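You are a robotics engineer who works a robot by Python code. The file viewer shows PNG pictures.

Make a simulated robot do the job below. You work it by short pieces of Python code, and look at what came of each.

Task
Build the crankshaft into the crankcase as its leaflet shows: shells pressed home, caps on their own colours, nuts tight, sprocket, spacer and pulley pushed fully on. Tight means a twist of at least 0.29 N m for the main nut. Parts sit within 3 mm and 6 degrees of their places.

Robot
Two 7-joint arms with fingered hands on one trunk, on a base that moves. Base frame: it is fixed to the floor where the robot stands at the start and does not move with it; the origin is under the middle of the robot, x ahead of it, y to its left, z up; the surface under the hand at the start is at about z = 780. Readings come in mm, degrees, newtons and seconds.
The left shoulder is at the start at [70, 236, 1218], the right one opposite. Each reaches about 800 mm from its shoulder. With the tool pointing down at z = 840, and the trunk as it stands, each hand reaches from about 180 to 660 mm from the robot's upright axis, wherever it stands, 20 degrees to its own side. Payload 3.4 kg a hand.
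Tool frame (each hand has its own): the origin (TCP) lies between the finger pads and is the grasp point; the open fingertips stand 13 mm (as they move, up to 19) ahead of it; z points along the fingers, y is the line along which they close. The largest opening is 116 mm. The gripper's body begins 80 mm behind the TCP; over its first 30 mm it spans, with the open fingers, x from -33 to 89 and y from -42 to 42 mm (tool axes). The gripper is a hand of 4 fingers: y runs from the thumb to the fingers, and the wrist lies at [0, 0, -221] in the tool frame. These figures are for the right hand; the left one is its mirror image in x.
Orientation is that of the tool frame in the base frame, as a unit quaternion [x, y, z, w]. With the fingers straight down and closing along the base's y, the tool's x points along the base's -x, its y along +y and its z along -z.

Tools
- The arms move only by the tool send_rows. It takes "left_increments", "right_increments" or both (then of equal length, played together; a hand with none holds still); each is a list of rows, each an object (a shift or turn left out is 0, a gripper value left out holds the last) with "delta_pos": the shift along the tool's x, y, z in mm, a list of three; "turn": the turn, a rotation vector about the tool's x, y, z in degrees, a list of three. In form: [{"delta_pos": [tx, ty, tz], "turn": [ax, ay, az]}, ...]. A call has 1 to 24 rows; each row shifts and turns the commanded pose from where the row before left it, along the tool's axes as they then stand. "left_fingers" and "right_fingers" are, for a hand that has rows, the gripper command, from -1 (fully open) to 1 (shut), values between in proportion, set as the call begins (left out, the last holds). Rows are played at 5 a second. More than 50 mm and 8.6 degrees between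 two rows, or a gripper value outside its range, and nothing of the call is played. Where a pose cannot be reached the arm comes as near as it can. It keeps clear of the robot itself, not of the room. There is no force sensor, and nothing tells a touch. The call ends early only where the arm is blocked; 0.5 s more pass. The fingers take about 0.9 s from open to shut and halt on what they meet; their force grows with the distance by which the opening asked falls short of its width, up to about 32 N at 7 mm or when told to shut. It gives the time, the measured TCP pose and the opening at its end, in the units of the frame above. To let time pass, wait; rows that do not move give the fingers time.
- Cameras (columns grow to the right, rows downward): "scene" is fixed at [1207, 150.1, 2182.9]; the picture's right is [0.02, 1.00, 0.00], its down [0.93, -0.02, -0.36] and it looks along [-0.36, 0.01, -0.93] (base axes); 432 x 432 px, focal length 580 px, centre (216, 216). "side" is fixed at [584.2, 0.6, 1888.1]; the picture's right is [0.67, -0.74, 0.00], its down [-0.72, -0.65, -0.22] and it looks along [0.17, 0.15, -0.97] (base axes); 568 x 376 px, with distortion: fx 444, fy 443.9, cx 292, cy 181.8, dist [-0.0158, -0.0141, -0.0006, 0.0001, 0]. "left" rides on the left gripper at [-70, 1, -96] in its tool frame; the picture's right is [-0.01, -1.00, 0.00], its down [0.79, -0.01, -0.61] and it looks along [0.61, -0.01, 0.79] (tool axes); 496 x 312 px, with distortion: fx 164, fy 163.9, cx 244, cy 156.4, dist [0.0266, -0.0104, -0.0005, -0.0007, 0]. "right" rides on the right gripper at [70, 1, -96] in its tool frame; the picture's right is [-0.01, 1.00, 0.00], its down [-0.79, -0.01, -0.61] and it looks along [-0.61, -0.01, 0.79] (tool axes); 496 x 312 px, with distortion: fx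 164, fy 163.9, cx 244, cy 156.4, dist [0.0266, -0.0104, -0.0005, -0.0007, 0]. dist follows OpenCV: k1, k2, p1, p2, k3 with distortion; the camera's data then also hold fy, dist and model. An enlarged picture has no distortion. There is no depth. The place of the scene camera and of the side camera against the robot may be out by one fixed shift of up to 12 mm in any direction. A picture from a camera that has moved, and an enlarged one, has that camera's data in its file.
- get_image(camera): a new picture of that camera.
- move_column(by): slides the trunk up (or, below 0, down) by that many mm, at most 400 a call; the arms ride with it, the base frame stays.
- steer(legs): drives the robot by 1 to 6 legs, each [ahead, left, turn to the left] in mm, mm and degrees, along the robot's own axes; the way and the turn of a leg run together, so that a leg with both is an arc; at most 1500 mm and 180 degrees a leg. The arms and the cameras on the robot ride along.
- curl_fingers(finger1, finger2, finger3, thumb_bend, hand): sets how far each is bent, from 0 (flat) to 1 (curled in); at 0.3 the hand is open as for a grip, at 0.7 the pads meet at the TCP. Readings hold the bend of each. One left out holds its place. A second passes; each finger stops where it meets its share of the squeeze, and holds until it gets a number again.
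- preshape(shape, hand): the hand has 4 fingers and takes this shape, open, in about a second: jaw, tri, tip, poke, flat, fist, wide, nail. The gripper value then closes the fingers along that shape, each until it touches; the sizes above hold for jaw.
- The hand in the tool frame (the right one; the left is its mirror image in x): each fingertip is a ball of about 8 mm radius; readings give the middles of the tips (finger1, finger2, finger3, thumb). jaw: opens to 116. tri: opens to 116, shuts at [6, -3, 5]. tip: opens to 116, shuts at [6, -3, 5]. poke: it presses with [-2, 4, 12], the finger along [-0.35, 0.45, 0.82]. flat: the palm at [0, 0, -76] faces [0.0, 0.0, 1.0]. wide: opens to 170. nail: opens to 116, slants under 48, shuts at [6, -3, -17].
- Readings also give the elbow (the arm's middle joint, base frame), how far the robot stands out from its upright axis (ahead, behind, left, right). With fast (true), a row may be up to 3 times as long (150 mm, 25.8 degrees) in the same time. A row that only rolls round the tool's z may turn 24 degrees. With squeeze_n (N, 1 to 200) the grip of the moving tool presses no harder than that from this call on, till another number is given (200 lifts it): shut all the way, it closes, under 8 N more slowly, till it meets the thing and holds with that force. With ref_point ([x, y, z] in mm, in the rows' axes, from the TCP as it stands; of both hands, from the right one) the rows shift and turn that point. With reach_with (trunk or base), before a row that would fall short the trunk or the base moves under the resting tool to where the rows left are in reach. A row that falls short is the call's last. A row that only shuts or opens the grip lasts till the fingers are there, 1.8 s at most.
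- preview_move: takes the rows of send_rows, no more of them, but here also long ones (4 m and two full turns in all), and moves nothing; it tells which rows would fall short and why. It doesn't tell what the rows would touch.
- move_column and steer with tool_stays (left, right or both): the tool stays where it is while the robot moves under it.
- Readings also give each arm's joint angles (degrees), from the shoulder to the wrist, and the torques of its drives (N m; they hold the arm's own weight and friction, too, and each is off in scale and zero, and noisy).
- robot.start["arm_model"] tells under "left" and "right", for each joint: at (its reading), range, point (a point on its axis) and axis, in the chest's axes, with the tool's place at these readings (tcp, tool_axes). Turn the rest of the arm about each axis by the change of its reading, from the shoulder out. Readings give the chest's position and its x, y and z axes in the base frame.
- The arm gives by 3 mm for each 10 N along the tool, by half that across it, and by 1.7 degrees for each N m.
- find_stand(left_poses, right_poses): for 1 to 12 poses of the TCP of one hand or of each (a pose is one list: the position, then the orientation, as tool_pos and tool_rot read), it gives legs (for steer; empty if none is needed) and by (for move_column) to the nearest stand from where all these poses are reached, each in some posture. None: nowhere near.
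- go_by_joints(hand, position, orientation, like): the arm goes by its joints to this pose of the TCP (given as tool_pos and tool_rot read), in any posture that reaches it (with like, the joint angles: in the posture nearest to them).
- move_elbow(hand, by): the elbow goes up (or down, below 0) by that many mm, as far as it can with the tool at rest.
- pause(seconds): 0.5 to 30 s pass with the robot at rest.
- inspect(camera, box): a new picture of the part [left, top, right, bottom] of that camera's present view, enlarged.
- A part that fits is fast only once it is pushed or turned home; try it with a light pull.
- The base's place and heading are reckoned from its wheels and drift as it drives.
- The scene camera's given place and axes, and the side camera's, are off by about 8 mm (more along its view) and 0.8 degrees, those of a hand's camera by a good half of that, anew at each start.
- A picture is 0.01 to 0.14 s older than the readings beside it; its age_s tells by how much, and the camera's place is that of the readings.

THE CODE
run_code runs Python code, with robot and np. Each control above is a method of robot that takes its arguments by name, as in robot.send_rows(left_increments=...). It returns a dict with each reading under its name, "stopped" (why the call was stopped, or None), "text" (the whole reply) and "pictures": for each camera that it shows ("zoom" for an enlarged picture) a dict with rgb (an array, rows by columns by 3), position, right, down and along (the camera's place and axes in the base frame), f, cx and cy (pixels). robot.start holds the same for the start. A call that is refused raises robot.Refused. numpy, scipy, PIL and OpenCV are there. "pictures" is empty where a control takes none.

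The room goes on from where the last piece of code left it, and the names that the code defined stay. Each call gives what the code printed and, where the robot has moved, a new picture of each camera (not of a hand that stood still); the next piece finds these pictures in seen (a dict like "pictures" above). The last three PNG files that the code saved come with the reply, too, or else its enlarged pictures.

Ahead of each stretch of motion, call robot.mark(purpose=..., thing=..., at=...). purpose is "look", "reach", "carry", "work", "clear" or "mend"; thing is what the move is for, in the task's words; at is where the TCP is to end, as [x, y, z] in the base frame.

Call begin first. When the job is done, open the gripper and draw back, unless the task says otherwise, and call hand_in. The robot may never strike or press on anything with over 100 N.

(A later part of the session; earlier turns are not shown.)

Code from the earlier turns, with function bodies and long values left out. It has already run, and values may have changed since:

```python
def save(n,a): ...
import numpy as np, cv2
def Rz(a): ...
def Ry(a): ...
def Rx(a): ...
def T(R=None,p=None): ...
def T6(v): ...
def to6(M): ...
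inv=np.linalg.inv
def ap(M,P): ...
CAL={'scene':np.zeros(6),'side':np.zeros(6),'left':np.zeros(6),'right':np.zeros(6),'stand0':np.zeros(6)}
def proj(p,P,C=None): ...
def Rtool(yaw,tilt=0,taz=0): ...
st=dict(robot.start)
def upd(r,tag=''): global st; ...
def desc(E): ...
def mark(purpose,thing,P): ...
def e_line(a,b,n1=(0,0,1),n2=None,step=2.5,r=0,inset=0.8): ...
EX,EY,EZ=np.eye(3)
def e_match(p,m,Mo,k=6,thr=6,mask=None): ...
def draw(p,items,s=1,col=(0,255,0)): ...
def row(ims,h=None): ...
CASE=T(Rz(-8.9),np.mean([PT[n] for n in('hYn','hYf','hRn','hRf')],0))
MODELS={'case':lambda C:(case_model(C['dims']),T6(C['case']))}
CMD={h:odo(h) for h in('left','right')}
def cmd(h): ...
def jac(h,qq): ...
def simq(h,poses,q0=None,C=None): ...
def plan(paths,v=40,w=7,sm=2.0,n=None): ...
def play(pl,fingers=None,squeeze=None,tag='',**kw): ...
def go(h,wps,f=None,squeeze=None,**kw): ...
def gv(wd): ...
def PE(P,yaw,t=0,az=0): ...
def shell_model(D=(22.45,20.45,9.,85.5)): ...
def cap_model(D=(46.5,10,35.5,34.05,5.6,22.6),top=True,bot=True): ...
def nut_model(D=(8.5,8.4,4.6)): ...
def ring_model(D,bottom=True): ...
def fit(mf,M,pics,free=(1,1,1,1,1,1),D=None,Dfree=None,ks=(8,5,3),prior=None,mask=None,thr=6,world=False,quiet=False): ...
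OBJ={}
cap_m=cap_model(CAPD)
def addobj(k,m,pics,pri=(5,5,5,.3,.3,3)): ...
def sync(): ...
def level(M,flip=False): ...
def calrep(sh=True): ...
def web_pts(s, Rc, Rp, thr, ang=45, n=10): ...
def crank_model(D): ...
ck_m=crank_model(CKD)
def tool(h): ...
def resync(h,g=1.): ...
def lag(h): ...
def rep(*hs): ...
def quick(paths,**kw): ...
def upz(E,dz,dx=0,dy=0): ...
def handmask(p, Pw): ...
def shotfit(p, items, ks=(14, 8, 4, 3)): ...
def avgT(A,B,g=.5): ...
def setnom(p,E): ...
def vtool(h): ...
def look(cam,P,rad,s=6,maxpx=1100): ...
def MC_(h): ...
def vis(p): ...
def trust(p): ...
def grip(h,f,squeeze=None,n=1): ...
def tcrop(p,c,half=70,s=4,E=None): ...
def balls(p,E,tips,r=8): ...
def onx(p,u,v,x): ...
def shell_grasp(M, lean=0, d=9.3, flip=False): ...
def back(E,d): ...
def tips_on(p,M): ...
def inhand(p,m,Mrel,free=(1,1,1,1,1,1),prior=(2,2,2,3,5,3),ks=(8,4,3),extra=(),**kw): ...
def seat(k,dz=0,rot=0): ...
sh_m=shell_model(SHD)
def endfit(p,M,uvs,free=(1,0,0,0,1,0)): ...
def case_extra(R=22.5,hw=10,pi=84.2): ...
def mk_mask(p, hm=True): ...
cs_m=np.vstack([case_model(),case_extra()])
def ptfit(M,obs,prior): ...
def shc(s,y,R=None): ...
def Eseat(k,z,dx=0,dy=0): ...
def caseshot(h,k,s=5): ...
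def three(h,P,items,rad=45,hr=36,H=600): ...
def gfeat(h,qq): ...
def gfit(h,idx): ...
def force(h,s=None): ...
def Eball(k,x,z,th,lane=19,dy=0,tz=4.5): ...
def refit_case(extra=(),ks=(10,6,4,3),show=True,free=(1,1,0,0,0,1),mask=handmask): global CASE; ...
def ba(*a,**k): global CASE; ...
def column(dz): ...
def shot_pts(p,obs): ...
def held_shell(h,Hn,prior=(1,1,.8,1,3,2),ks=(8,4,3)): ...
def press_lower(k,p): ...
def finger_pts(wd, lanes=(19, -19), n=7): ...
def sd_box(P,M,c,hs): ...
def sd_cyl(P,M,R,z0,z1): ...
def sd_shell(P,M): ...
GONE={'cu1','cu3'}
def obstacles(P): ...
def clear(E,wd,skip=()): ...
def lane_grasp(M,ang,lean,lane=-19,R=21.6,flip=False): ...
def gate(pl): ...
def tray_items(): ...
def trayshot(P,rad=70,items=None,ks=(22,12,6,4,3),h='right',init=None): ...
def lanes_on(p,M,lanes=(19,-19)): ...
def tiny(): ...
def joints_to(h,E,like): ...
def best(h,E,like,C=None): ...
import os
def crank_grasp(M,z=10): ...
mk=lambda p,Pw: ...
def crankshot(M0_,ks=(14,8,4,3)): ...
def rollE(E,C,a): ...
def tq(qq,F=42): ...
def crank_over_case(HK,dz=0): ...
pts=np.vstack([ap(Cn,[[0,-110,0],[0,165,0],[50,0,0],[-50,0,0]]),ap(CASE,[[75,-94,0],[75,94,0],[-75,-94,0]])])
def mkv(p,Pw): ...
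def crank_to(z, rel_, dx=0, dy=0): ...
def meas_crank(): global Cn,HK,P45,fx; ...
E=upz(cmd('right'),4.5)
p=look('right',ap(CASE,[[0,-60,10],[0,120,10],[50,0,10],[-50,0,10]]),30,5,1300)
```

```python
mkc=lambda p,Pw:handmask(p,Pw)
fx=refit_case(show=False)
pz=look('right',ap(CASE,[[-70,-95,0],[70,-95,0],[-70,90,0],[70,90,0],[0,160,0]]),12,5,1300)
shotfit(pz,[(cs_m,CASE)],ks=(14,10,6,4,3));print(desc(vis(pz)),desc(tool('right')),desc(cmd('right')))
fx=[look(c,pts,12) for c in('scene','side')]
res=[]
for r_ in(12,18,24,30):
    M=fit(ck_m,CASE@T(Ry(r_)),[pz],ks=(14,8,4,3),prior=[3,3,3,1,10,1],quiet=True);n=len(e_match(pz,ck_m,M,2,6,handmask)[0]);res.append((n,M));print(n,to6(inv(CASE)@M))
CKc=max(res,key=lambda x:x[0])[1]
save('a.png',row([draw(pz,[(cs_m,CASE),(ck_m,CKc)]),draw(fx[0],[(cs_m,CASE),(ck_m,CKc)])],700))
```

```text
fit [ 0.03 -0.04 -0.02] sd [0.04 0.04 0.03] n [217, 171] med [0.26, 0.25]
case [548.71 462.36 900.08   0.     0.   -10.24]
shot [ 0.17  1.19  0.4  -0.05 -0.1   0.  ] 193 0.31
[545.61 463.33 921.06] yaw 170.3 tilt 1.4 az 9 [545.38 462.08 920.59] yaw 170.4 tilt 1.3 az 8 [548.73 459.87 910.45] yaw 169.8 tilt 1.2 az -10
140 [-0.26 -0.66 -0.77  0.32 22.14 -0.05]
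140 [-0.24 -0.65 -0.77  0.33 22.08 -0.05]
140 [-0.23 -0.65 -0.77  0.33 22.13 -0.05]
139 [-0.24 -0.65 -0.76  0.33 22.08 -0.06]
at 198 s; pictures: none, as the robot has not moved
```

```python
mark('mend','crankshaft',ap(CASE,[0,0,48]))
def Ecr(x,z,y=-0.6): return CASE@T(Rtool(180),[x,y,z+5])   # middle between the tips at (x,z)
CMD['right']=CMD['right']@T6(to6(inv(cmd('right'))@vis(pz))*np.array([0,0,1,0,0,0]))*1 if False else CMD['right']
go('right',[(Ecr(0,30),12),(Ecr(8,58),14)],sm=1);rep('right')
go('right',[(Ecr(18,60),5)],f=gv(42),sm=1);rep('right');print(st['right_fingertips'],force('right'))
def crank_in_case(rolls=(0,),M0_=None):
    global pz,CKc
    pz=look('right',ap(CASE,[[-70,-95,0],[70,-95,0],[-70,90,0],[70,90,0],[0,160,0]]),12,5,1300)
    shotfit(pz,[(cs_m,CASE)],ks=(14,10,6,4,3));print('hand',to6(inv(CASE)@vis(pz)@inv(T(Rtool(180)))),'cmd',to6(inv(CASE)@cmd('right')@inv(T(Rtool(180)))))
    res=[]
    for r_ in rolls:
        M=fit(ck_m,CASE@T(Ry(r_)),[pz],ks=(14,8,4,3),prior=[3,3,3,1,10,1],quiet=True);n=len(e_match(pz,ck_m,M,2,6,handmask)[0]);res.append((n,M))
    n,CKc=max(res,key=lambda x:x[0]);print(n,'crank',to6(inv(CASE)@CKc))
    im=draw(pz,[(cs_m,CASE),(ck_m,CKc)]);save('a.png',cv2.resize(im,None,fx=.7,fy=.7))
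crank_in_case((16,22,28))
```

```text
right [553.34 460.53 961.92] yaw 170.0 tilt 0.2 az -13 w 96.3 q [  51   51  -59  103 -114   93  123] elbow [ 643.  167. 1180.] leaf 139 lag [ 0.38  3.11  1.16  0.25  0.01 -0.25] t 200.1 cz 1288.8
right [563.81 460.22 964.03] yaw 169.9 tilt 0.3 az -28 w 40.8 q [  51   52  -59  102 -113   93  121] elbow [ 647.  163. 1183.] leaf 143 lag [-1.17  2.76  1.06  0.27  0.09 -0.17] t 202.0 cz 1288.8
[[18.9, 27.7, 5.7], [-19.1, 29.4, 4.4], [-19.6, -28.7, 4.3], [19.1, -29.3, 4.8]] [-0.14  0.83 -0.4   0.17  0.04  0.04]
shot [-0.37  0.33  0.84 -0.1   0.01 -0.01] 185 0.19
hand [15.61  1.5  63.59  0.01 -0.27  0.19] cmd [18.  -0.6 65.  -0.   0.   0. ]
140 crank [-0.23 -0.7  -0.97  0.11 24.13 -0.08]
at 202 s; pictures: scene, right, side, a.png
```

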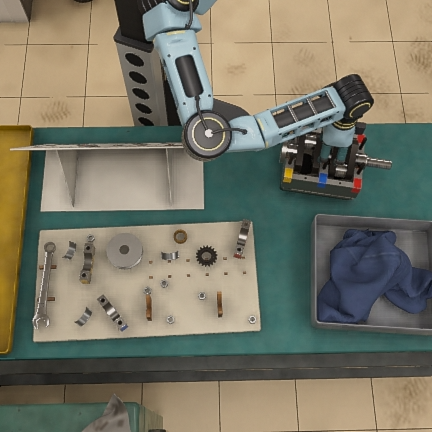

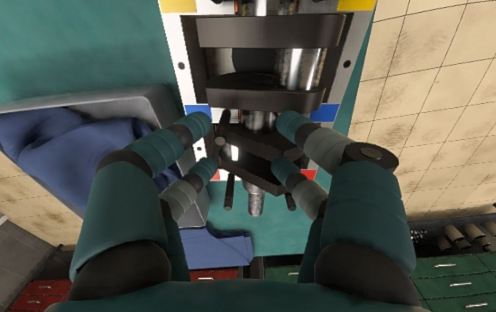

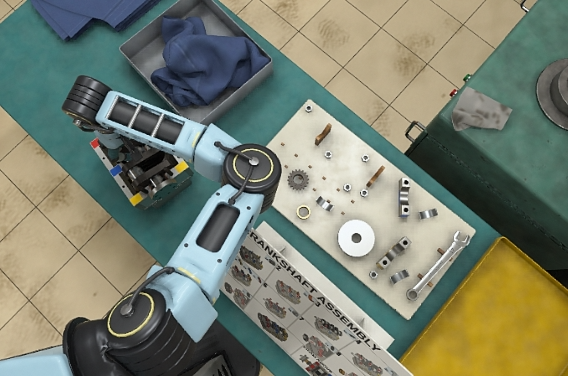

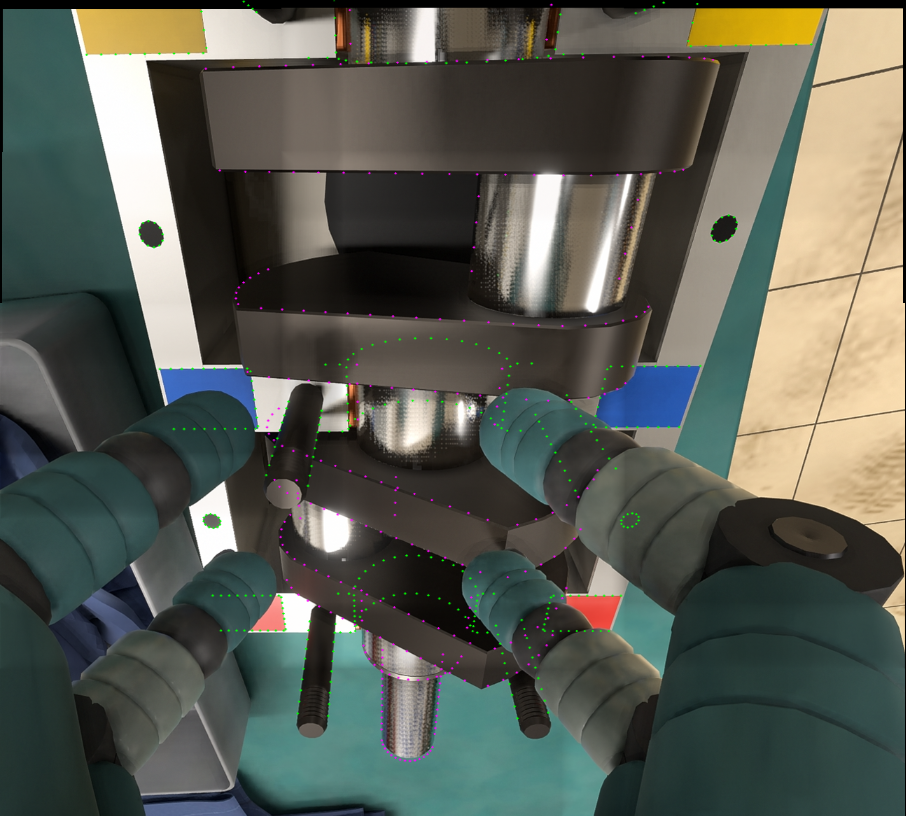

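```python
trust(pz)
mark('work','crankshaft',ap(CASE,[0,0,46]))
go('right',[(Ecr(17.5,57),3),(Ecr(17,52),3),(Ecr(8.2,48),4),(Ecr(0,42.5),4),(Ecr(0,40),2)],f=gv(31),sm=.7);rep('right');print(st['right_fingertips'],force('right'))
crank_in_case((-4,2,8))
```

```text
right [551.65 459.56 952.16] yaw 169.2 tilt 0.7 az 120 w 30.4 q [  49   51  -59  102 -114   91  123] elbow [ 643.  167. 1174.] leaf 134 lag [ 1.63 -3.39 -7.07 -0.48 -0.56  0.61] t 204.7 cz 1288.0
[[19.2, 23.3, 5.0], [-19.3, 14.8, 1.9], [-19.0, -23.0, 5.0], [18.7, -23.3, 4.3]] [ 2.13  7.19 16.04  0.19 -0.04 -0.07]
shot [ 0.62  1.    0.41 -0.11  0.04 -0.02] 150 0.3
hand [ 2.73 -1.   52.5   0.67  0.49 -0.57] cmd [-0.  -0.6 45.  -0.   0.   0. ]
133 crank [-0.49 -0.76 -0.58  0.02 22.04 -0.08]
at 205 s; pictures: scene, right, side, a.png
```

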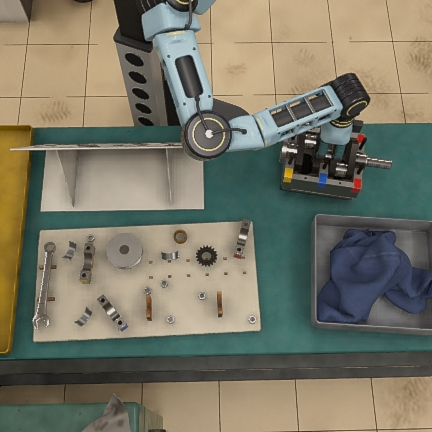

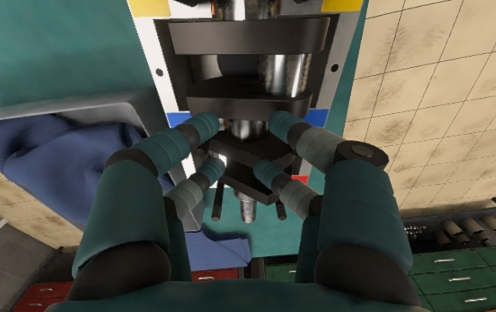

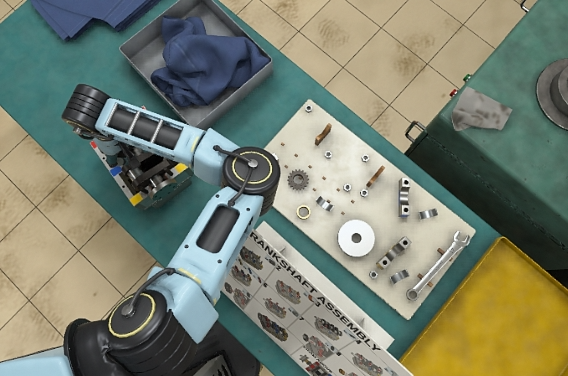

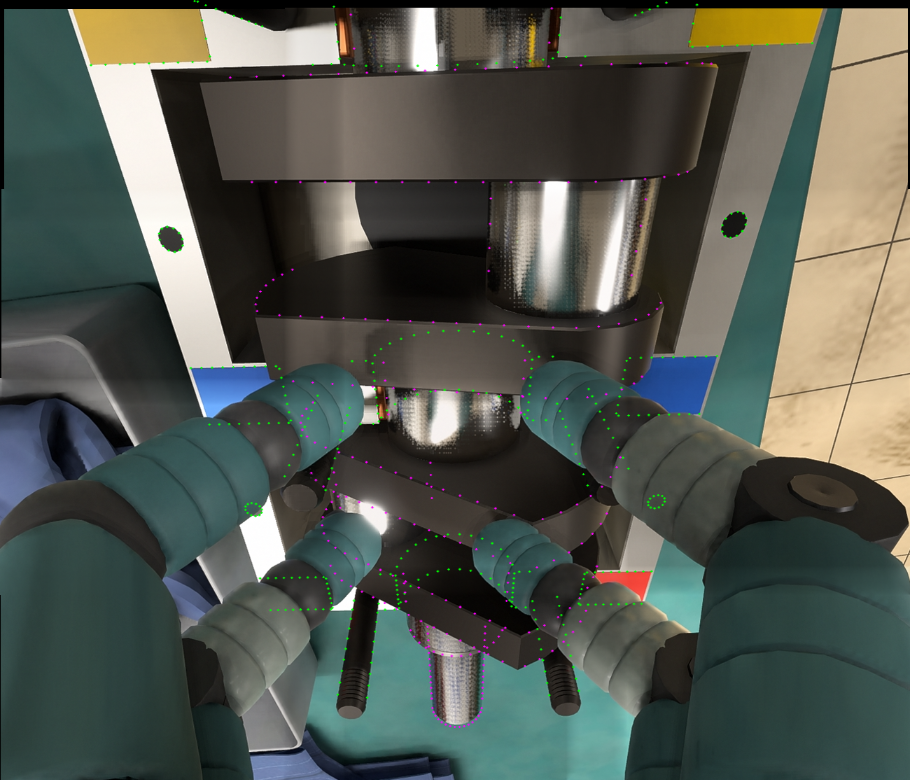

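```python
mark('mend','crankshaft',ap(CASE,[2,-42,25]))
go('right',[(Ecr(3,52),8),(Ecr(4,66),10)],sm=.6)
xt=48.
go('right',[(Ecr(8,66,-42.6),16),(Ecr(xt-35.9,45,-42.6),12)],f=gv(80),sm=1);rep('right');print(st['right_fingertips'])
def crank_in_case(rolls=(0,)):
    global pz,CKc
    pz=look('right',ap(CASE,[[-70,-100,0],[70,-100,0],[-70,90,0],[70,90,0],[0,160,0]]),12,5,1300)
    shotfit(pz,[(cs_m,CASE)],ks=(14,10,6,4,3));print('hand',to6(inv(CASE)@vis(pz)@inv(T(Rtool(180)))),'cmd',to6(inv(CASE)@cmd('right')@inv(T(Rtool(180)))))
    res=[]
    for r_ in rolls:
        M=fit(ck_m,CASE@T(Ry(r_),[0,-.7,-.7]),[pz],ks=(14,8,4,3),prior=[3,3,3,1,10,1],quiet=True);n=len(e_match(pz,ck_m,M,2,6,handmask)[0]);res.append((n,M))
    n,CKc=max(res,key=lambda x:x[0]);print(n,'crank',to6(inv(CASE)@CKc))
    im=draw(pz,[(cs_m,CASE),(ck_m,CKc)]);save('a.png',cv2.resize(im,None,fx=.55,fy=.55))
crank_in_case((16,22))
```

```text
right [552.18 417.04 950.29] yaw 169.5 tilt 0.1 az -174 w 79.6 q [  45   60  -58  112 -113   90  125] elbow [ 657.  130. 1186.] leaf 143 lag [ 1.38  0.62 -0.21 -0.13  0.04  0.25] t 207.6 cz 1289.0
[[18.5, 48.2, 5.3], [-19.6, 47.8, 5.2], [-18.9, -47.3, 4.9], [19.4, -47.9, 5.6]]
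shot [ 0.18  1.01  0.41 -0.06 -0.01  0.05] 228 0.3
hand [ 11.32 -42.83  50.55   0.02   0.15  -0.29] cmd [ 12.1 -42.6  50.   -0.    0.    0. ]
148 crank [ 0.02 -1.42  0.02 -0.58  0.61  0.07]
at 208 s; pictures: scene, right, side, a.png
```

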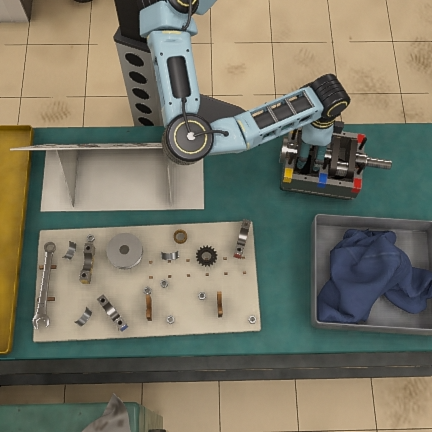

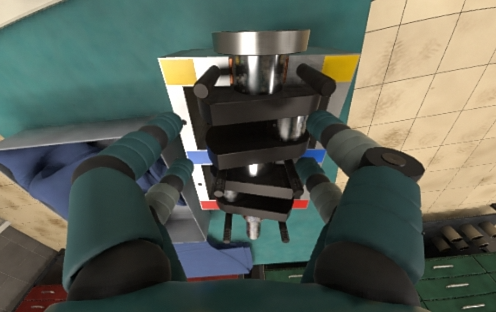

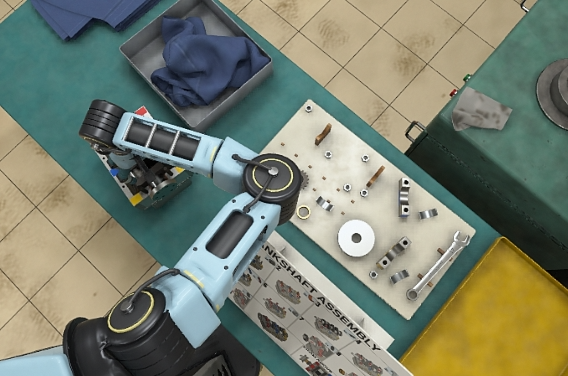

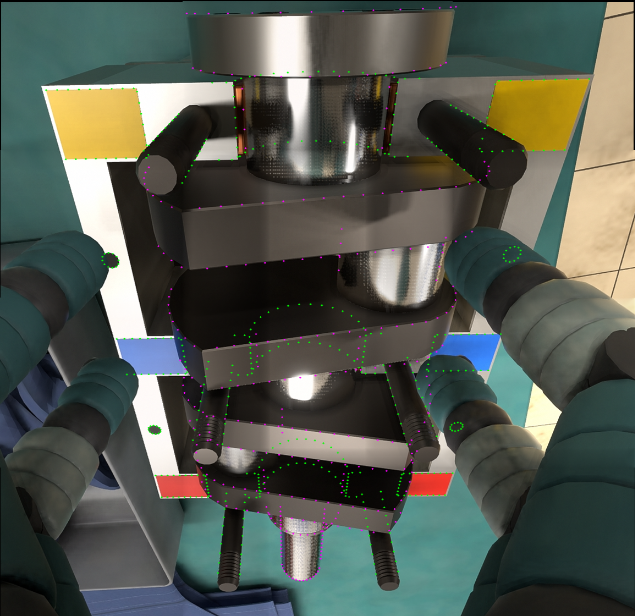

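```python
GONE.add('crank')
tr=[look(c,[[690,-260,790],[960,-260,790],[690,295,790],[960,295,790]],10,6,1600) for c in('scene','side')]
for k in('g1_','g2_','g3_'):
    f_=[look(c,OBJ[k][:3,3],40) for c in('scene','side')]
    M=fit(sh_m,OBJ[k],f_,(1,1,0,0,0,1),ks=(8,5,3),prior=[2,2,1,1,1,3]);print(k,to6(M));OBJ[k]=M
for k in('ycap','bcap','rcap'):
    f_=[look(c,OBJ[k][:3,3],65) for c in('scene','side')]
    M=fit(cap_m,OBJ[k],f_,(1,1,0,0,0,1),ks=(8,5,3),prior=[2,2,1,1,1,3]);print(k,M[:3,3],np.degrees(np.arctan2(M[1,0],M[0,0])));OBJ[k]=M
q=tr[0];im=q['rgb'].copy()
for x in range(660,981,20):
    for y in range(-280,321,20):
        u=proj(q,np.array([[x,y,790.]]))[0];cv2.circle(im,(int(u[0]),int(u[1])),2,(255,0,0) if (x%100==0 or y%100==0) else (0,0,255),-1)
save('a.png',im)
```

```text
fit [-1.34 -0.15  1.14] sd [0.06 0.05 0.2 ] n [100, 113] med [0.25, 0.44]
g1_ [ 753.96 -173.07  812.31    0.1     0.52  -19.85]
  fit [0.12 0.06 0.09] sd [0.06 0.05 0.2 ] n [103, 108] med [0.3, 0.48]
g2_ [ 918.74 -128.53  812.3    -0.07   -0.24  -35.57]
  fit [-0.1  -0.05 -0.09] sd [0.07 0.06 0.21] n [112, 111] med [0.34, 0.76]
g3_ [768.54  75.29 812.3    0.47  -0.44  94.09]
  fit [ 0.1   0.01 -0.08] sd [0.06 0.04 0.07] n [160, 173] med [0.36, 0.37]
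ycap [ 788.07 -126.43  825.48] -5.190790316358188
  fit [0.12 0.1  0.05] sd [0.06 0.04 0.07] n [106, 177] med [0.25, 0.44]
bcap [911.17 -60.31 825.61] 38.44728947826155
  fit [ 0.03 -0.03  0.09] sd [0.07 0.08 0.12] n [103, 39] med [0.23, 0.87]
rcap [731.06 254.94 825.51] -16.817312111480128
at 208 s; pictures: a.png
```

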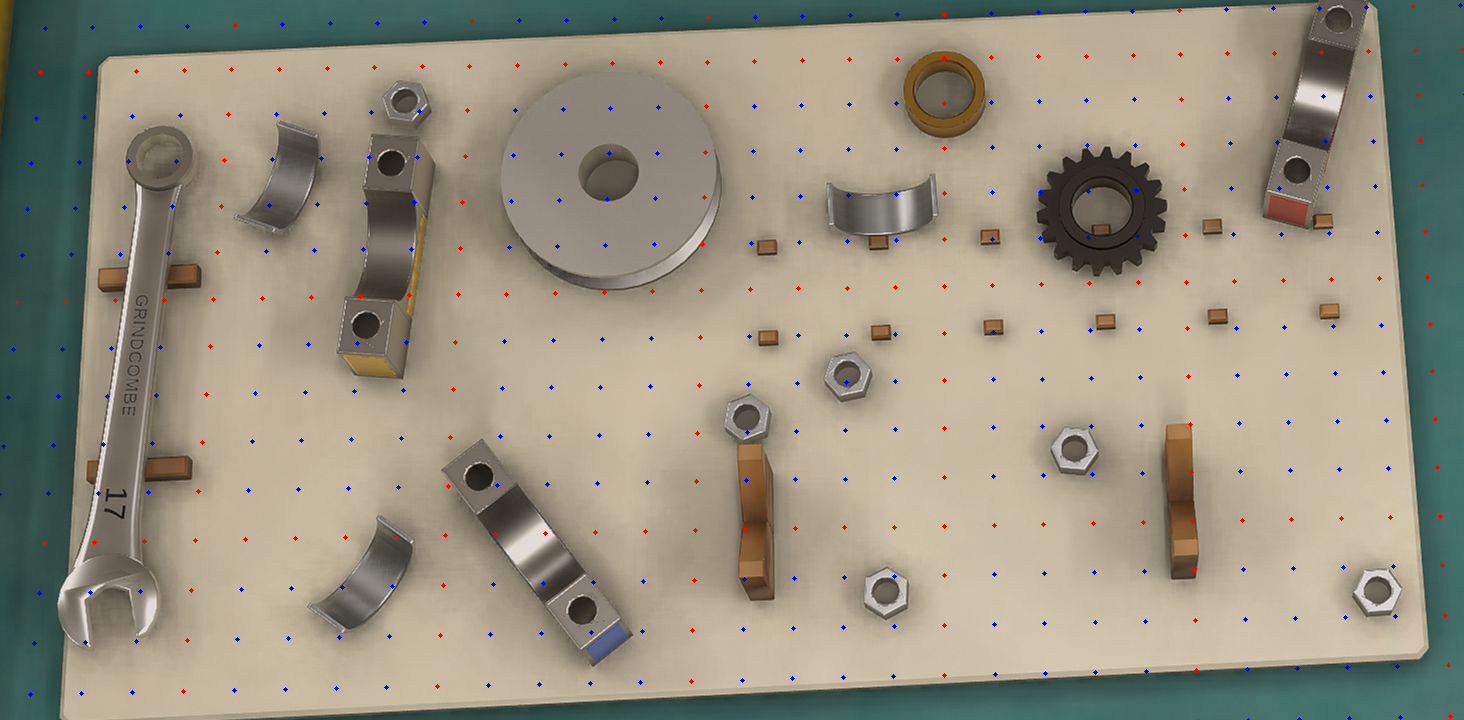

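```python
# tray's +y edge
q=look('scene',[[780,290,790],[900,290,790]],25);q2=look('side',[[780,290,790],[900,290,790]],25)
TE=T(Rz(1.9),[835,288.3,790]);te_m=e_line([-50,0,0],[60,0,0],EZ,EY,step=3)
TE=fit(te_m,TE,[q,q2],(0,1,0,0,0,1),ks=(10,5,3));print(to6(TE))
save('a.png',row([draw(x,[(te_m,TE)],2) for x in(q,q2)],500))
def sgr(k,d=10.6):
    M=level(OBJ[k]) if False else T(Rz(np.degrees(np.arctan2(OBJ[k][1,0],OBJ[k][0,0]))),OBJ[k][:3,3])
    c=[shell_grasp(M,0,-d+10,f) for f in(0,1)]
    return M
for k,y_ in(('g3_',184.1),('g1_',250.1),('g2_',234.4)):
    G=PE(OBJ[k][:3,3]+[0,0,-10.4+5],y_);print(k,desc(G),clear(G,24,skip=(k[:2],)))
G=PE(OBJ['g3_'][:3,3]+[0,0,-10.4+5],184.1)
pl=quick({'right':[(upz(cmd('right'),45),18),(PE([700,260,985],178),45),(upz(G,110),45),(upz(G,18),25)]});print(gate(pl))
s=simq('right',pl['right']+[G]);print(np.round(s[-1][0]),s[-1][3])
```

```text
  fit [ 0.47 -0.11] sd [0.09 0.15] n [36, 36] med [0.42, 0.51]
[834.98 288.77 790.     0.     0.     1.79]
g3_ [768.54  75.29 806.9 ] yaw 184.1 tilt 0.0 az 0 {'spa': 0.5, 'tray': 2.0, 'spr': 37.1}
g1_ [ 753.96 -173.07  806.91] yaw 250.1 tilt 0.0 az 0 {'ycap': -6.4, 'spanner': -0.1, 'tray': 2.0}
g2_ [ 918.74 -128.53  806.9 ] yaw 234.4 tilt 0.0 az 0 {'tray': 2.0, 'bcap': 10.9, 'ycap': 39.6}
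right 18 rows; min leaf 125 max err 0.0 end [ 33 102 -96  93 -75  28  46] [ 651.  -22. 1310.] margin [99 30 51 24 51 21 47]
True
[ 33.  98. -98.  90. -74.  26.  46.] 141.9924151834298
at 208 s; pictures: scene, side, a.png
```

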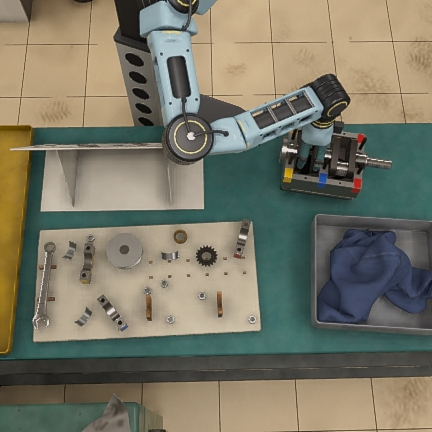

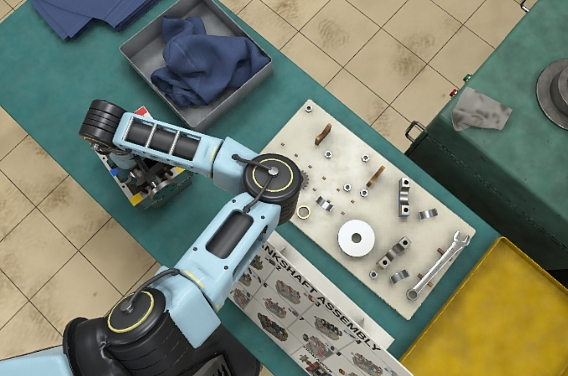

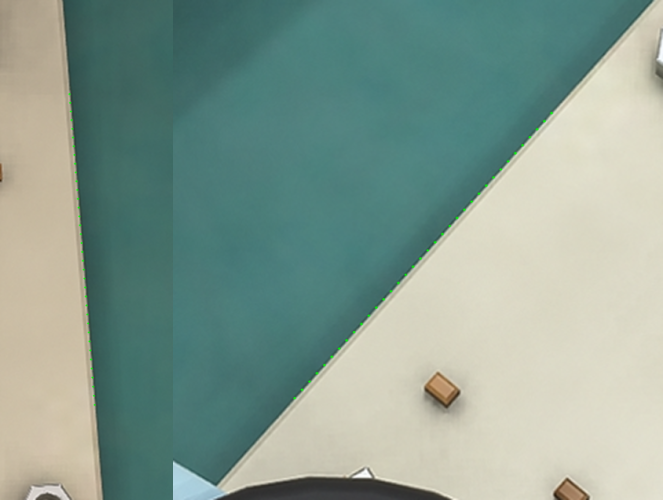

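```python
G=PE(OBJ['g3_'][:3,3]+[0.4,0,-10.4+5],184.1)
mark('clear','crankshaft',upz(cmd('right'),40)[:3,3])
trust(pz)
pl=plan({'right':[(upz(cmd('right'),45),18),(PE([700,260,985],178),45),(upz(G,110),45),(upz(G,20),25)]});assert gate(pl)
play({'right':pl['right'][:3]},tag='up')
mark('reach','grey shell',G[:3,3])
play({'right':pl['right'][3:]},{'right':gv(22.5)},tag='to g3');rep('right')
def ring_items():
    l=[]
    if 'spa' not in GONE and 'spa' in MODELS: l.append(MODELS['spa'](CAL))
    return l
print(list(MODELS))
P46=trayshot(OBJ['g3_'][:3,3]+[0,-20,0],85)
M=fit(sh_m,OBJ['g3_'],[P46],(1,1,0,0,0,1),ks=(8,4,3),prior=[2,2,1,1,1,3]);print(to6(M))
save('a.png',cv2.resize(draw(P46,tray_items()),None,fx=.7,fy=.7))
print(to6(inv(G)@vis(P46)))
```

```text
right [771.12  72.2  824.95] yaw 184.4 tilt 0.2 az -147 w 22.1 q [ 32 102 -96  93 -73  28  44] elbow [ 652.  -21. 1312.] leaf 147 lag [ 3.23 -1.96  1.95 -0.17  0.1  -0.3 ] t 212.2 cz 1288.5
['case', 'ycap', 'bcap', 'rcap', 'pul', 'cu1', 'cu2', 'cu3', 'g1', 'g2', 'g3', 'cu3b', 'crank']
shot [-0.33 -0.48  0.14 -0.17 -0.    0.11] 197 0.5
[771.45  72.2  824.75] yaw 184.3 tilt 0.2 az 166 cmd [768.94  75.29 826.9 ] yaw 184.1 tilt 0.0 az -104
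  fit [0.1  0.02 0.02] sd [0.05 0.04 0.15] n [81] med [0.48]
[768.51  75.38 812.3    0.47  -0.44  94.1 ]
[  3.26  -2.29 -17.85  -0.23  -0.08  -0.21]
at 212 s; pictures: scene, right, side, a.png
```

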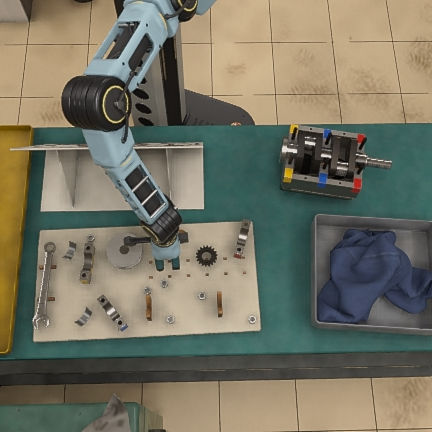

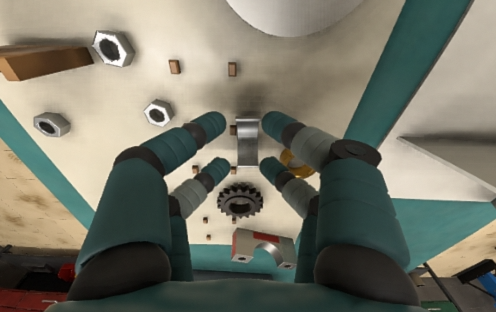

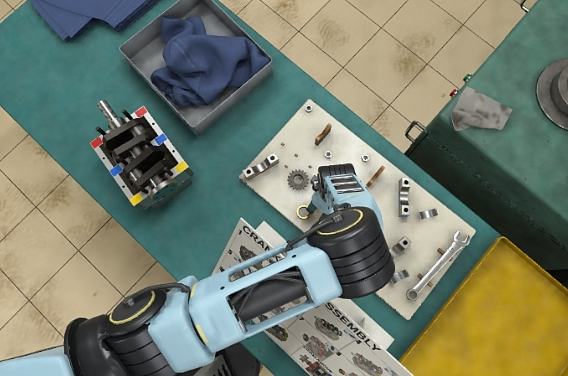

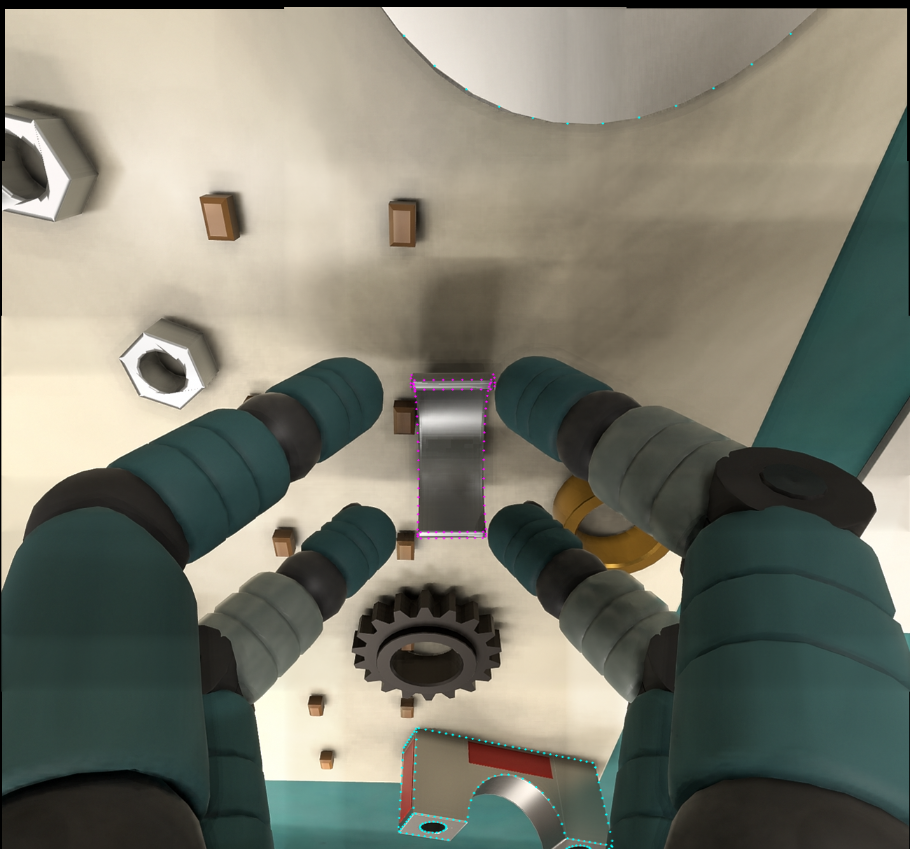

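```python
OBJ['g3_']=M;trust(P46)
def shellframe(M,yaw):
    # level frame at the arc's centre: x along the tool's x for the tool yaw nearest to 'yaw'
    a=np.degrees(np.arctan2(M[1,1],M[0,1]));a=a+180*np.round((yaw-a)/180);return PE(M[:3,3],a)
def pinch_pose(M,yaw,th=58,lane=-19,R=21.35,side=-1,tilt=0):
    return shellframe(M,yaw)@T(None,[side*R*np.sin(np.radians(th)),0,R*np.cos(np.radians(th))])@T(Ry(tilt))@T(None,[-lane,0,-5])
G=pinch_pose(M,184);print(desc(G),clear(G,22,skip=('g3',)))
go('right',[(upz(G,12),4),(G,6)],sm=.7,squeeze=3)
P47=trayshot(OBJ['g3_'][:3,3]+[0,-20,0],85)
M=fit(sh_m,OBJ['g3_'],[P47],(1,1,0,0,0,1),ks=(6,4,3),prior=[2,2,1,1,1,3]);lanes_on(P47,M);print(st['right_fingertips'])
fx=refit_case(show=False);pts=ap(CASE,[[0,-115,0],[0,170,0],[80,0,0],[-80,0,0]]);fx=[look(c,pts,12) for c in('scene','side')]
CKc=fit(ck_m,CASE,fx,ks=(8,5,3),prior=[2,2,2,1,10,1]);print(to6(inv(CASE)@CKc))
save('a.png',row([draw(q,[(ck_m,CKc)]) for q in fx],600))
```

```text
[768.58  74.49 805.99] yaw 184.1 tilt 0.0 az 0 {'spa': 0.8, 'tray': 1.1, 'spr': 37.8}
shot [ 0.13 -0.05  1.26 -0.16  0.02  0.08] 220 0.59
[767.46  75.89 806.67] yaw 184.3 tilt 0.1 az 152 cmd [768.58  74.49 805.99] yaw 184.1 tilt 0.0 az -119
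  fit [ 0.06  0.04 -0.07] sd [0.05 0.06 0.19] n [80] med [0.53]
[[-18.57   0.91 -10.47  21.32]
 [ 19.43   1.07 -10.8   22.23]]
[[18.8, 18.9, 4.7], [-19.2, 18.8, 4.8], [-18.3, -19.1, 4.7], [19.0, -19.5, 4.8]]
  fit [-0.02 -0.01  0.02] sd [0.03 0.03 0.02] n [311, 312] med [0.23, 0.13]
case [548.69 462.36 900.08   0.     0.   -10.22]
  fit [-0.02 -0.76 -0.59  0.01 -0.1   0.02] sd [0.08 0.07 0.17 0.07 0.39 0.04] n [262, 261] med [0.51, 0.55]
[-0.02 -0.76 -0.59  0.01 -0.1   0.02]
at 214 s; pictures: scene, right, side, a.png
```

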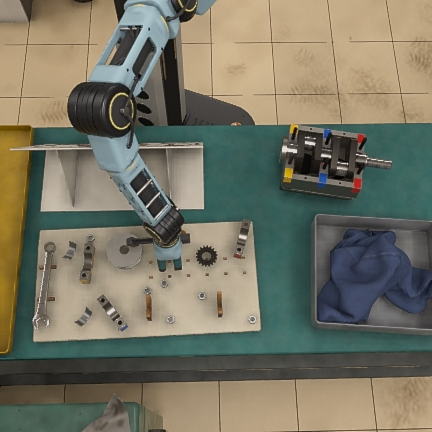

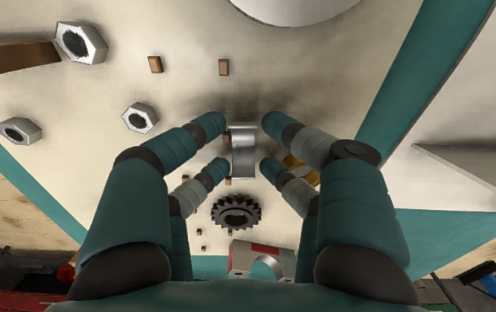

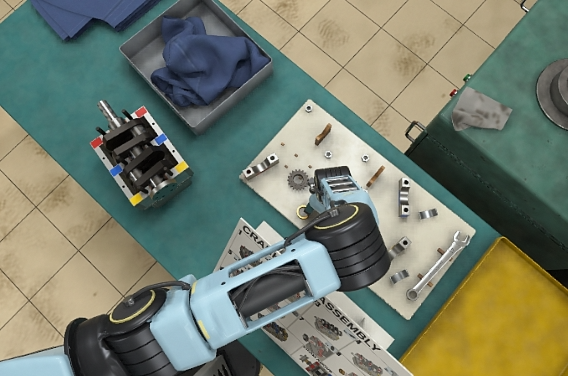

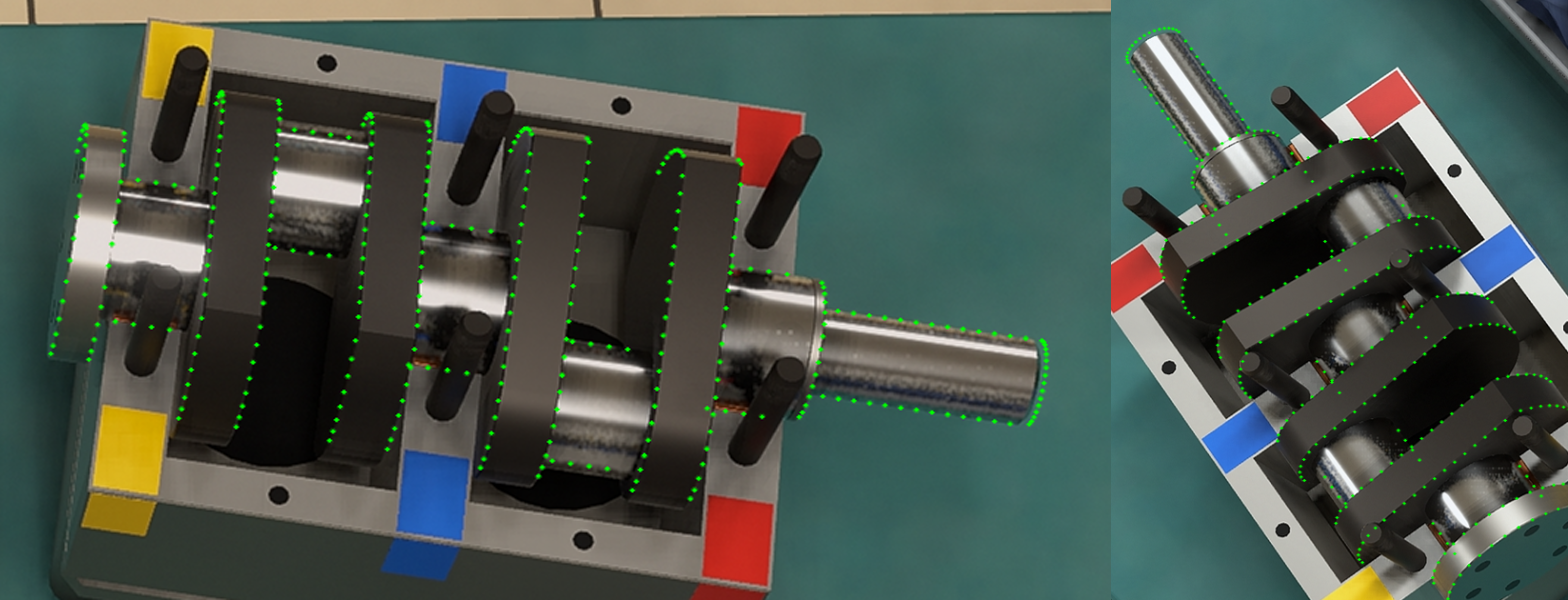

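```python
trust(P47);G=pinch_pose(M,184,th=60)
go('right',[(G,3)],sm=0,squeeze=3)
P47=trayshot(OBJ['g3_'][:3,3]+[0,-20,0],85)
M=fit(sh_m,OBJ['g3_'],[P47],(1,1,0,0,0,1),ks=(6,4,3),prior=[2,2,1,1,1,3]);lanes_on(P47,M)
t=ap(inv(M)@vis(P47),[-19,0,5]);rad=np.hypot(t[0],t[2])
def curl(h,tag='curl',**kw): return upd(robot.curl_fingers(hand=h,**kw),tag)
if abs(rad-21.35)<.55:
    curl('right',finger2=.7,finger3=.7);print(st['right_fingertips'],st['right_bend'],st['clock'])
p=look('right',M[:3,3],40,6,700);save('a.png',draw(p,[(sh_m,M)]))
```

```text
shot [ 0.86 -0.3  -0.01 -0.08  0.03  0.11] 220 0.57
[769.04  74.36 806.92] yaw 183.8 tilt 0.3 az 1 cmd [768.51  74.93 806.63] yaw 184.0 tilt 0.0 az -15
  fit [ 0.06  0.03 -0.08] sd [0.06 0.05 0.16] n [79] med [0.5]
[[-20.21  -0.45 -10.17  22.63]
 [ 17.78  -0.58 -10.56  20.68]]
at 214 s; pictures: scene, side, a.png
```

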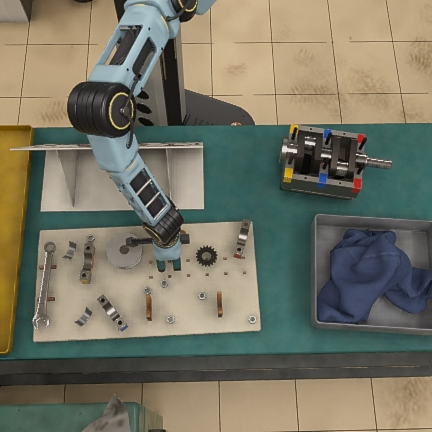

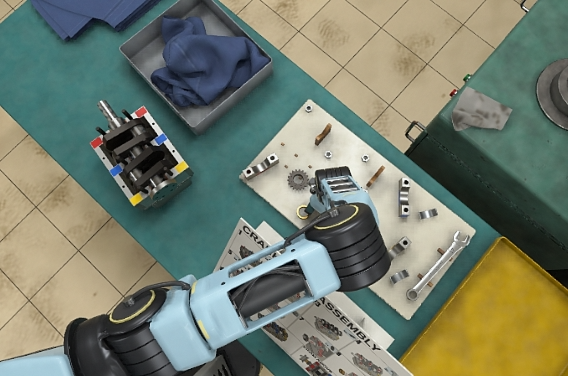

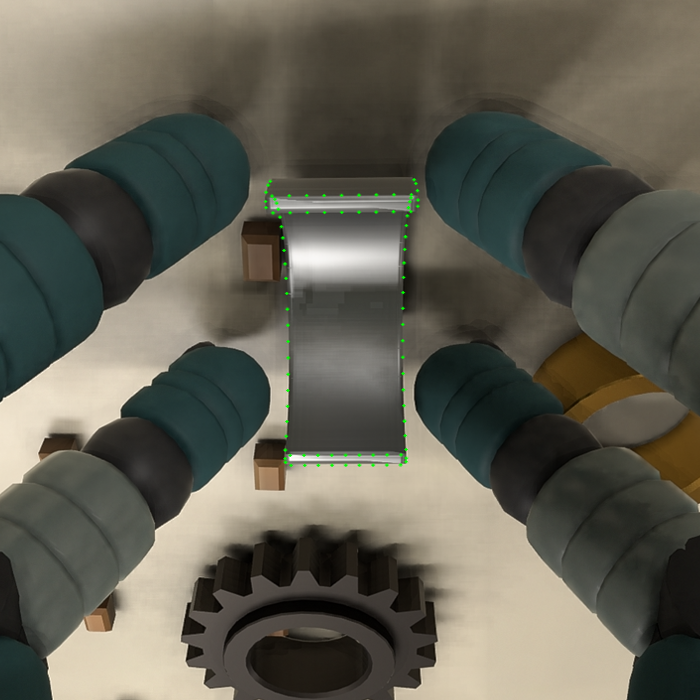

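```python
curl('right',finger2=.7,finger3=.7);print(st['right_fingertips'],st['right_bend'],st['clock'])
p=look('right',M[:3,3],40,6,700);save('a.png',draw(p,[(sh_m,M)]))
```

```text
[[18.8, 18.9, 4.7], [-19.3, 16.6, 4.5], [-19.7, -15.6, 3.8], [19.0, -19.5, 4.8]] [0.63, 0.64, 0.65, 0.62] 215.8
at 216 s; pictures: scene, side, a.png
```

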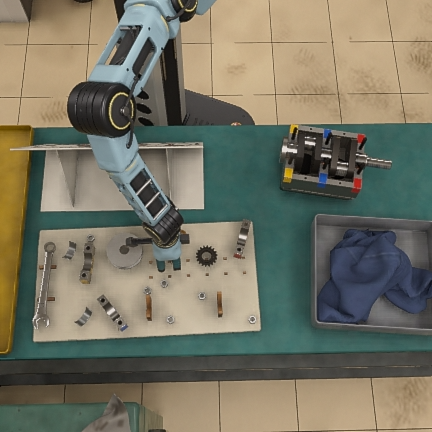

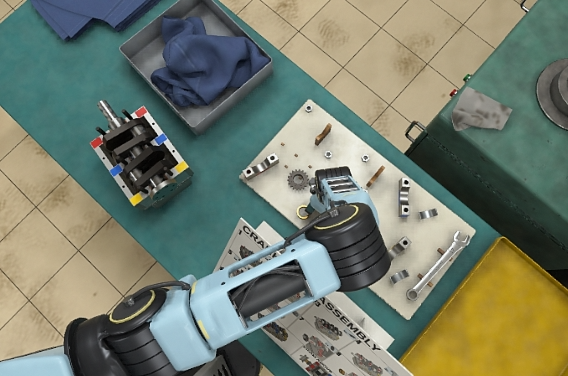

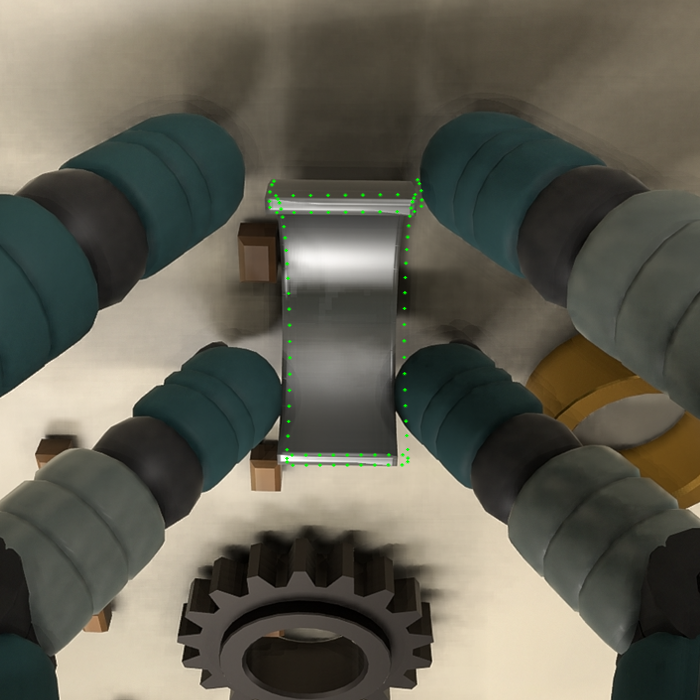

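```python
def Elay(s,h,x=0,tilt=10,lane=-19):
    # ball s mm inside the tray's end edge, h above the table; tool x points into the tray
    return TE@T(Rtool(180),[x,-s,h-10])@T(Ry(tilt))@T(None,[-lane,0,-5])
e=Elay(0,45);print(ap(e,[[19,0,5],[-19,0,5]]),desc(e))
E0=cmd('right')
mark('carry','grey shell',Elay(-27,46)[:3,3])
pl=quick({'right':[(upz(E0,34),9),(upz(E0,60,10,25),18),(Elay(-25,82),28),(Elay(-27,48),14)]},sm=2);assert gate(pl)
play({'right':pl['right'][:6]},tag='lift g3')
print(st['right_fingertips'])
p=look('right',ap(tool('right'),[-10,0,20]),45,6,700);save('a.png',p['rgb'])
```

```text
[[836.15 251.37 831.6 ]
 [834.98 288.77 825.  ]] [835.54 270.94 833.22] yaw 181.8 tilt 10.0 az -88
right 18 rows; min leaf 142 max err 0.0 end [  48   61  -71   51 -100   72   57] [ 658.  127. 1190.] margin [ 97  41  51  47  64  40 110]
[[18.8, 18.9, 4.7], [-19.4, 15.8, 4.9], [-18.8, -15.4, 4.8], [19.0, -19.5, 4.8]]
at 218 s; pictures: scene, right, side, a.png
```

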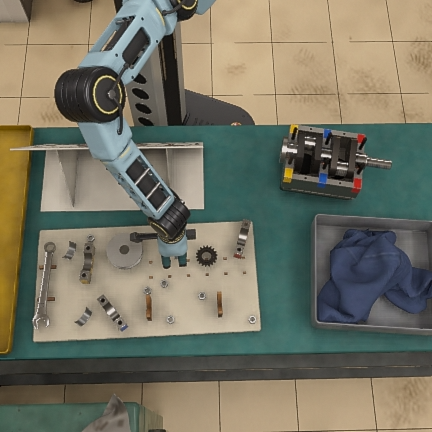

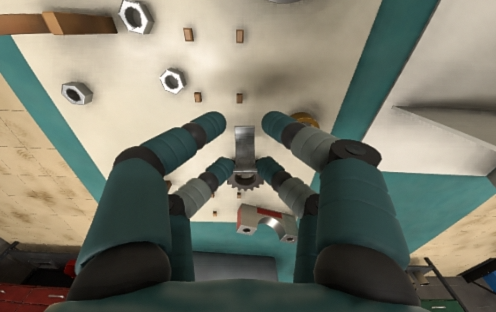

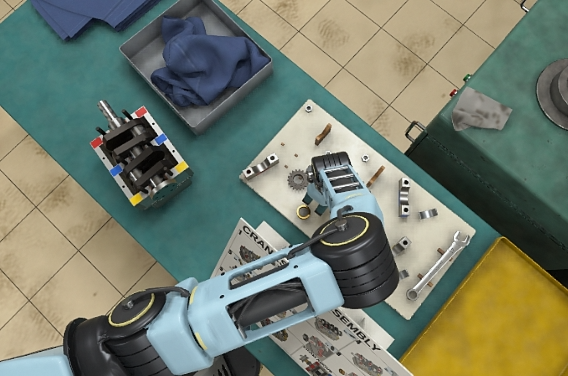

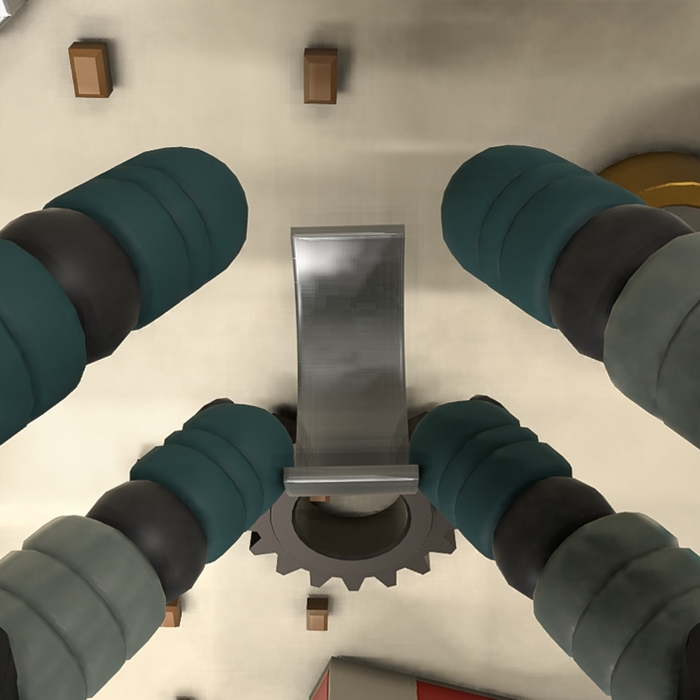

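```python
def Hhang(phi,th=59.5,R=21.,lane=-19): return T(None,[lane,0,5])@T(Ry(-phi))@T(None,[R*np.sin(np.radians(th)),0,-R*np.cos(np.radians(th))])@T(Rx(180))
def hangfit(phis,th=59.5,R=21.,lane=-19,h='right',sv='a.png'):
    p=look(h,ap(tool(h),[lane+5,0,18]),45,6,700);E=vis(p);res=[]
    Pm=lambda phi:Hhang(phi,th,R,lane)
    for phi in phis:
        H=Pm(phi);Pv=ap(inv(H),[lane,0,5]);m=sh_m.copy();m[:,:3]-=Pv
        M=fit(m,E@H@T(None,Pv),[p],ks=(12,8,4,3),prior=[.7,.7,.7,2,15,2],quiet=True)@T(None,-Pv)
        res.append((len(e_match(p,sh_m,M,2,6,handmask)[0]),M))
    n,M=max(res,key=lambda x:x[0]);H=inv(E)@M;t=ap(inv(H),[lane,0,5])
    phi=np.degrees(np.arctan2(H[2,0],H[0,0]));print([r[0] for r in res],'phi (tool) %.1f'%phi,'world %.1f'%np.degrees(np.arctan2(-M[2,0],np.hypot(M[0,0],M[1,0])*np.sign(M[:2,0]@E[:2,0]))),'ball',t,'radial %.2f'%np.hypot(t[0],t[2]),'th %.0f'%np.degrees(np.arctan2(-t[0],-t[2])))
    save(sv,draw(p,[(sh_m,M)]));return p,H
p,H=hangfit((40,50,60,70,80));rep('right')
```

```text
[49, 55, 55, 45, 50] phi (tool) 63.3 world 63.1 ball [-18.34   0.29  -4.6 ] radial 18.91 th 76
right [774.8   89.27 854.86] yaw 183.8 tilt 0.4 az -22 w 23.3 q [ 36 106 -93  97 -78  33  49] elbow [ 646.  -32. 1327.] leaf 154 lag [-1.28 -1.2  -0.73  0.39  0.19  0.2 ] t 217.6 cz 1290.2
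at 218 s; pictures: a.png
```

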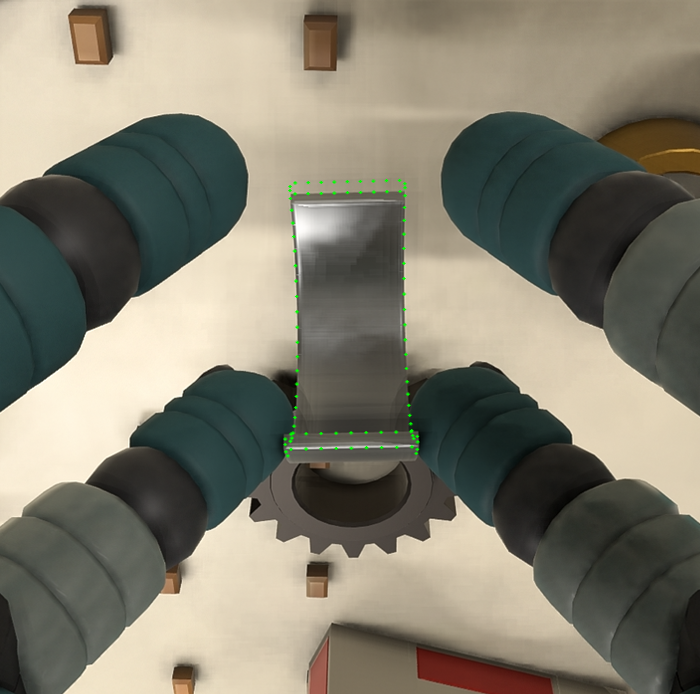

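```python
play({'right':pl['right'][6:]},tag='to edge');rep('right');print(st['right_fingertips'])
rest_m=None
def edge_items(): return [(cap_m,OBJ['rcap']),(te_m,TE)]+[(cap_m,OBJ[k]) for k in('bcap',) if k not in GONE]
P48=look('right',ap(tool('right'),[[0,0,30],[60,0,50],[0,120,50],[0,-110,50]]),40,5,1400)
E=vis(P48);M=E@Hhang(85)
fx=[look(c,M[:3,3],50) for c in('scene','side')]
save('a.png',draw(P48,edge_items()+[(sh_m,M)]))
save('b.png',row([draw(q,[(sh_m,M),(te_m,TE)],3) for q in fx],600))
```

```text
right [835.88 297.22 837.75] yaw 181.5 tilt 10.2 az -87 w 23.3 q [  48   62  -71   52 -100   72   58] elbow [ 660.  127. 1193.] leaf 150 lag [ 1.   -1.16 -1.38  0.29  0.17  0.34] t 220.4 cz 1290.2
[[18.8, 18.9, 4.7], [-19.4, 15.8, 4.9], [-19.3, -15.1, 5.2], [19.0, -19.5, 4.8]]
at 220 s; pictures: scene, right, side, a.png, b.png
```

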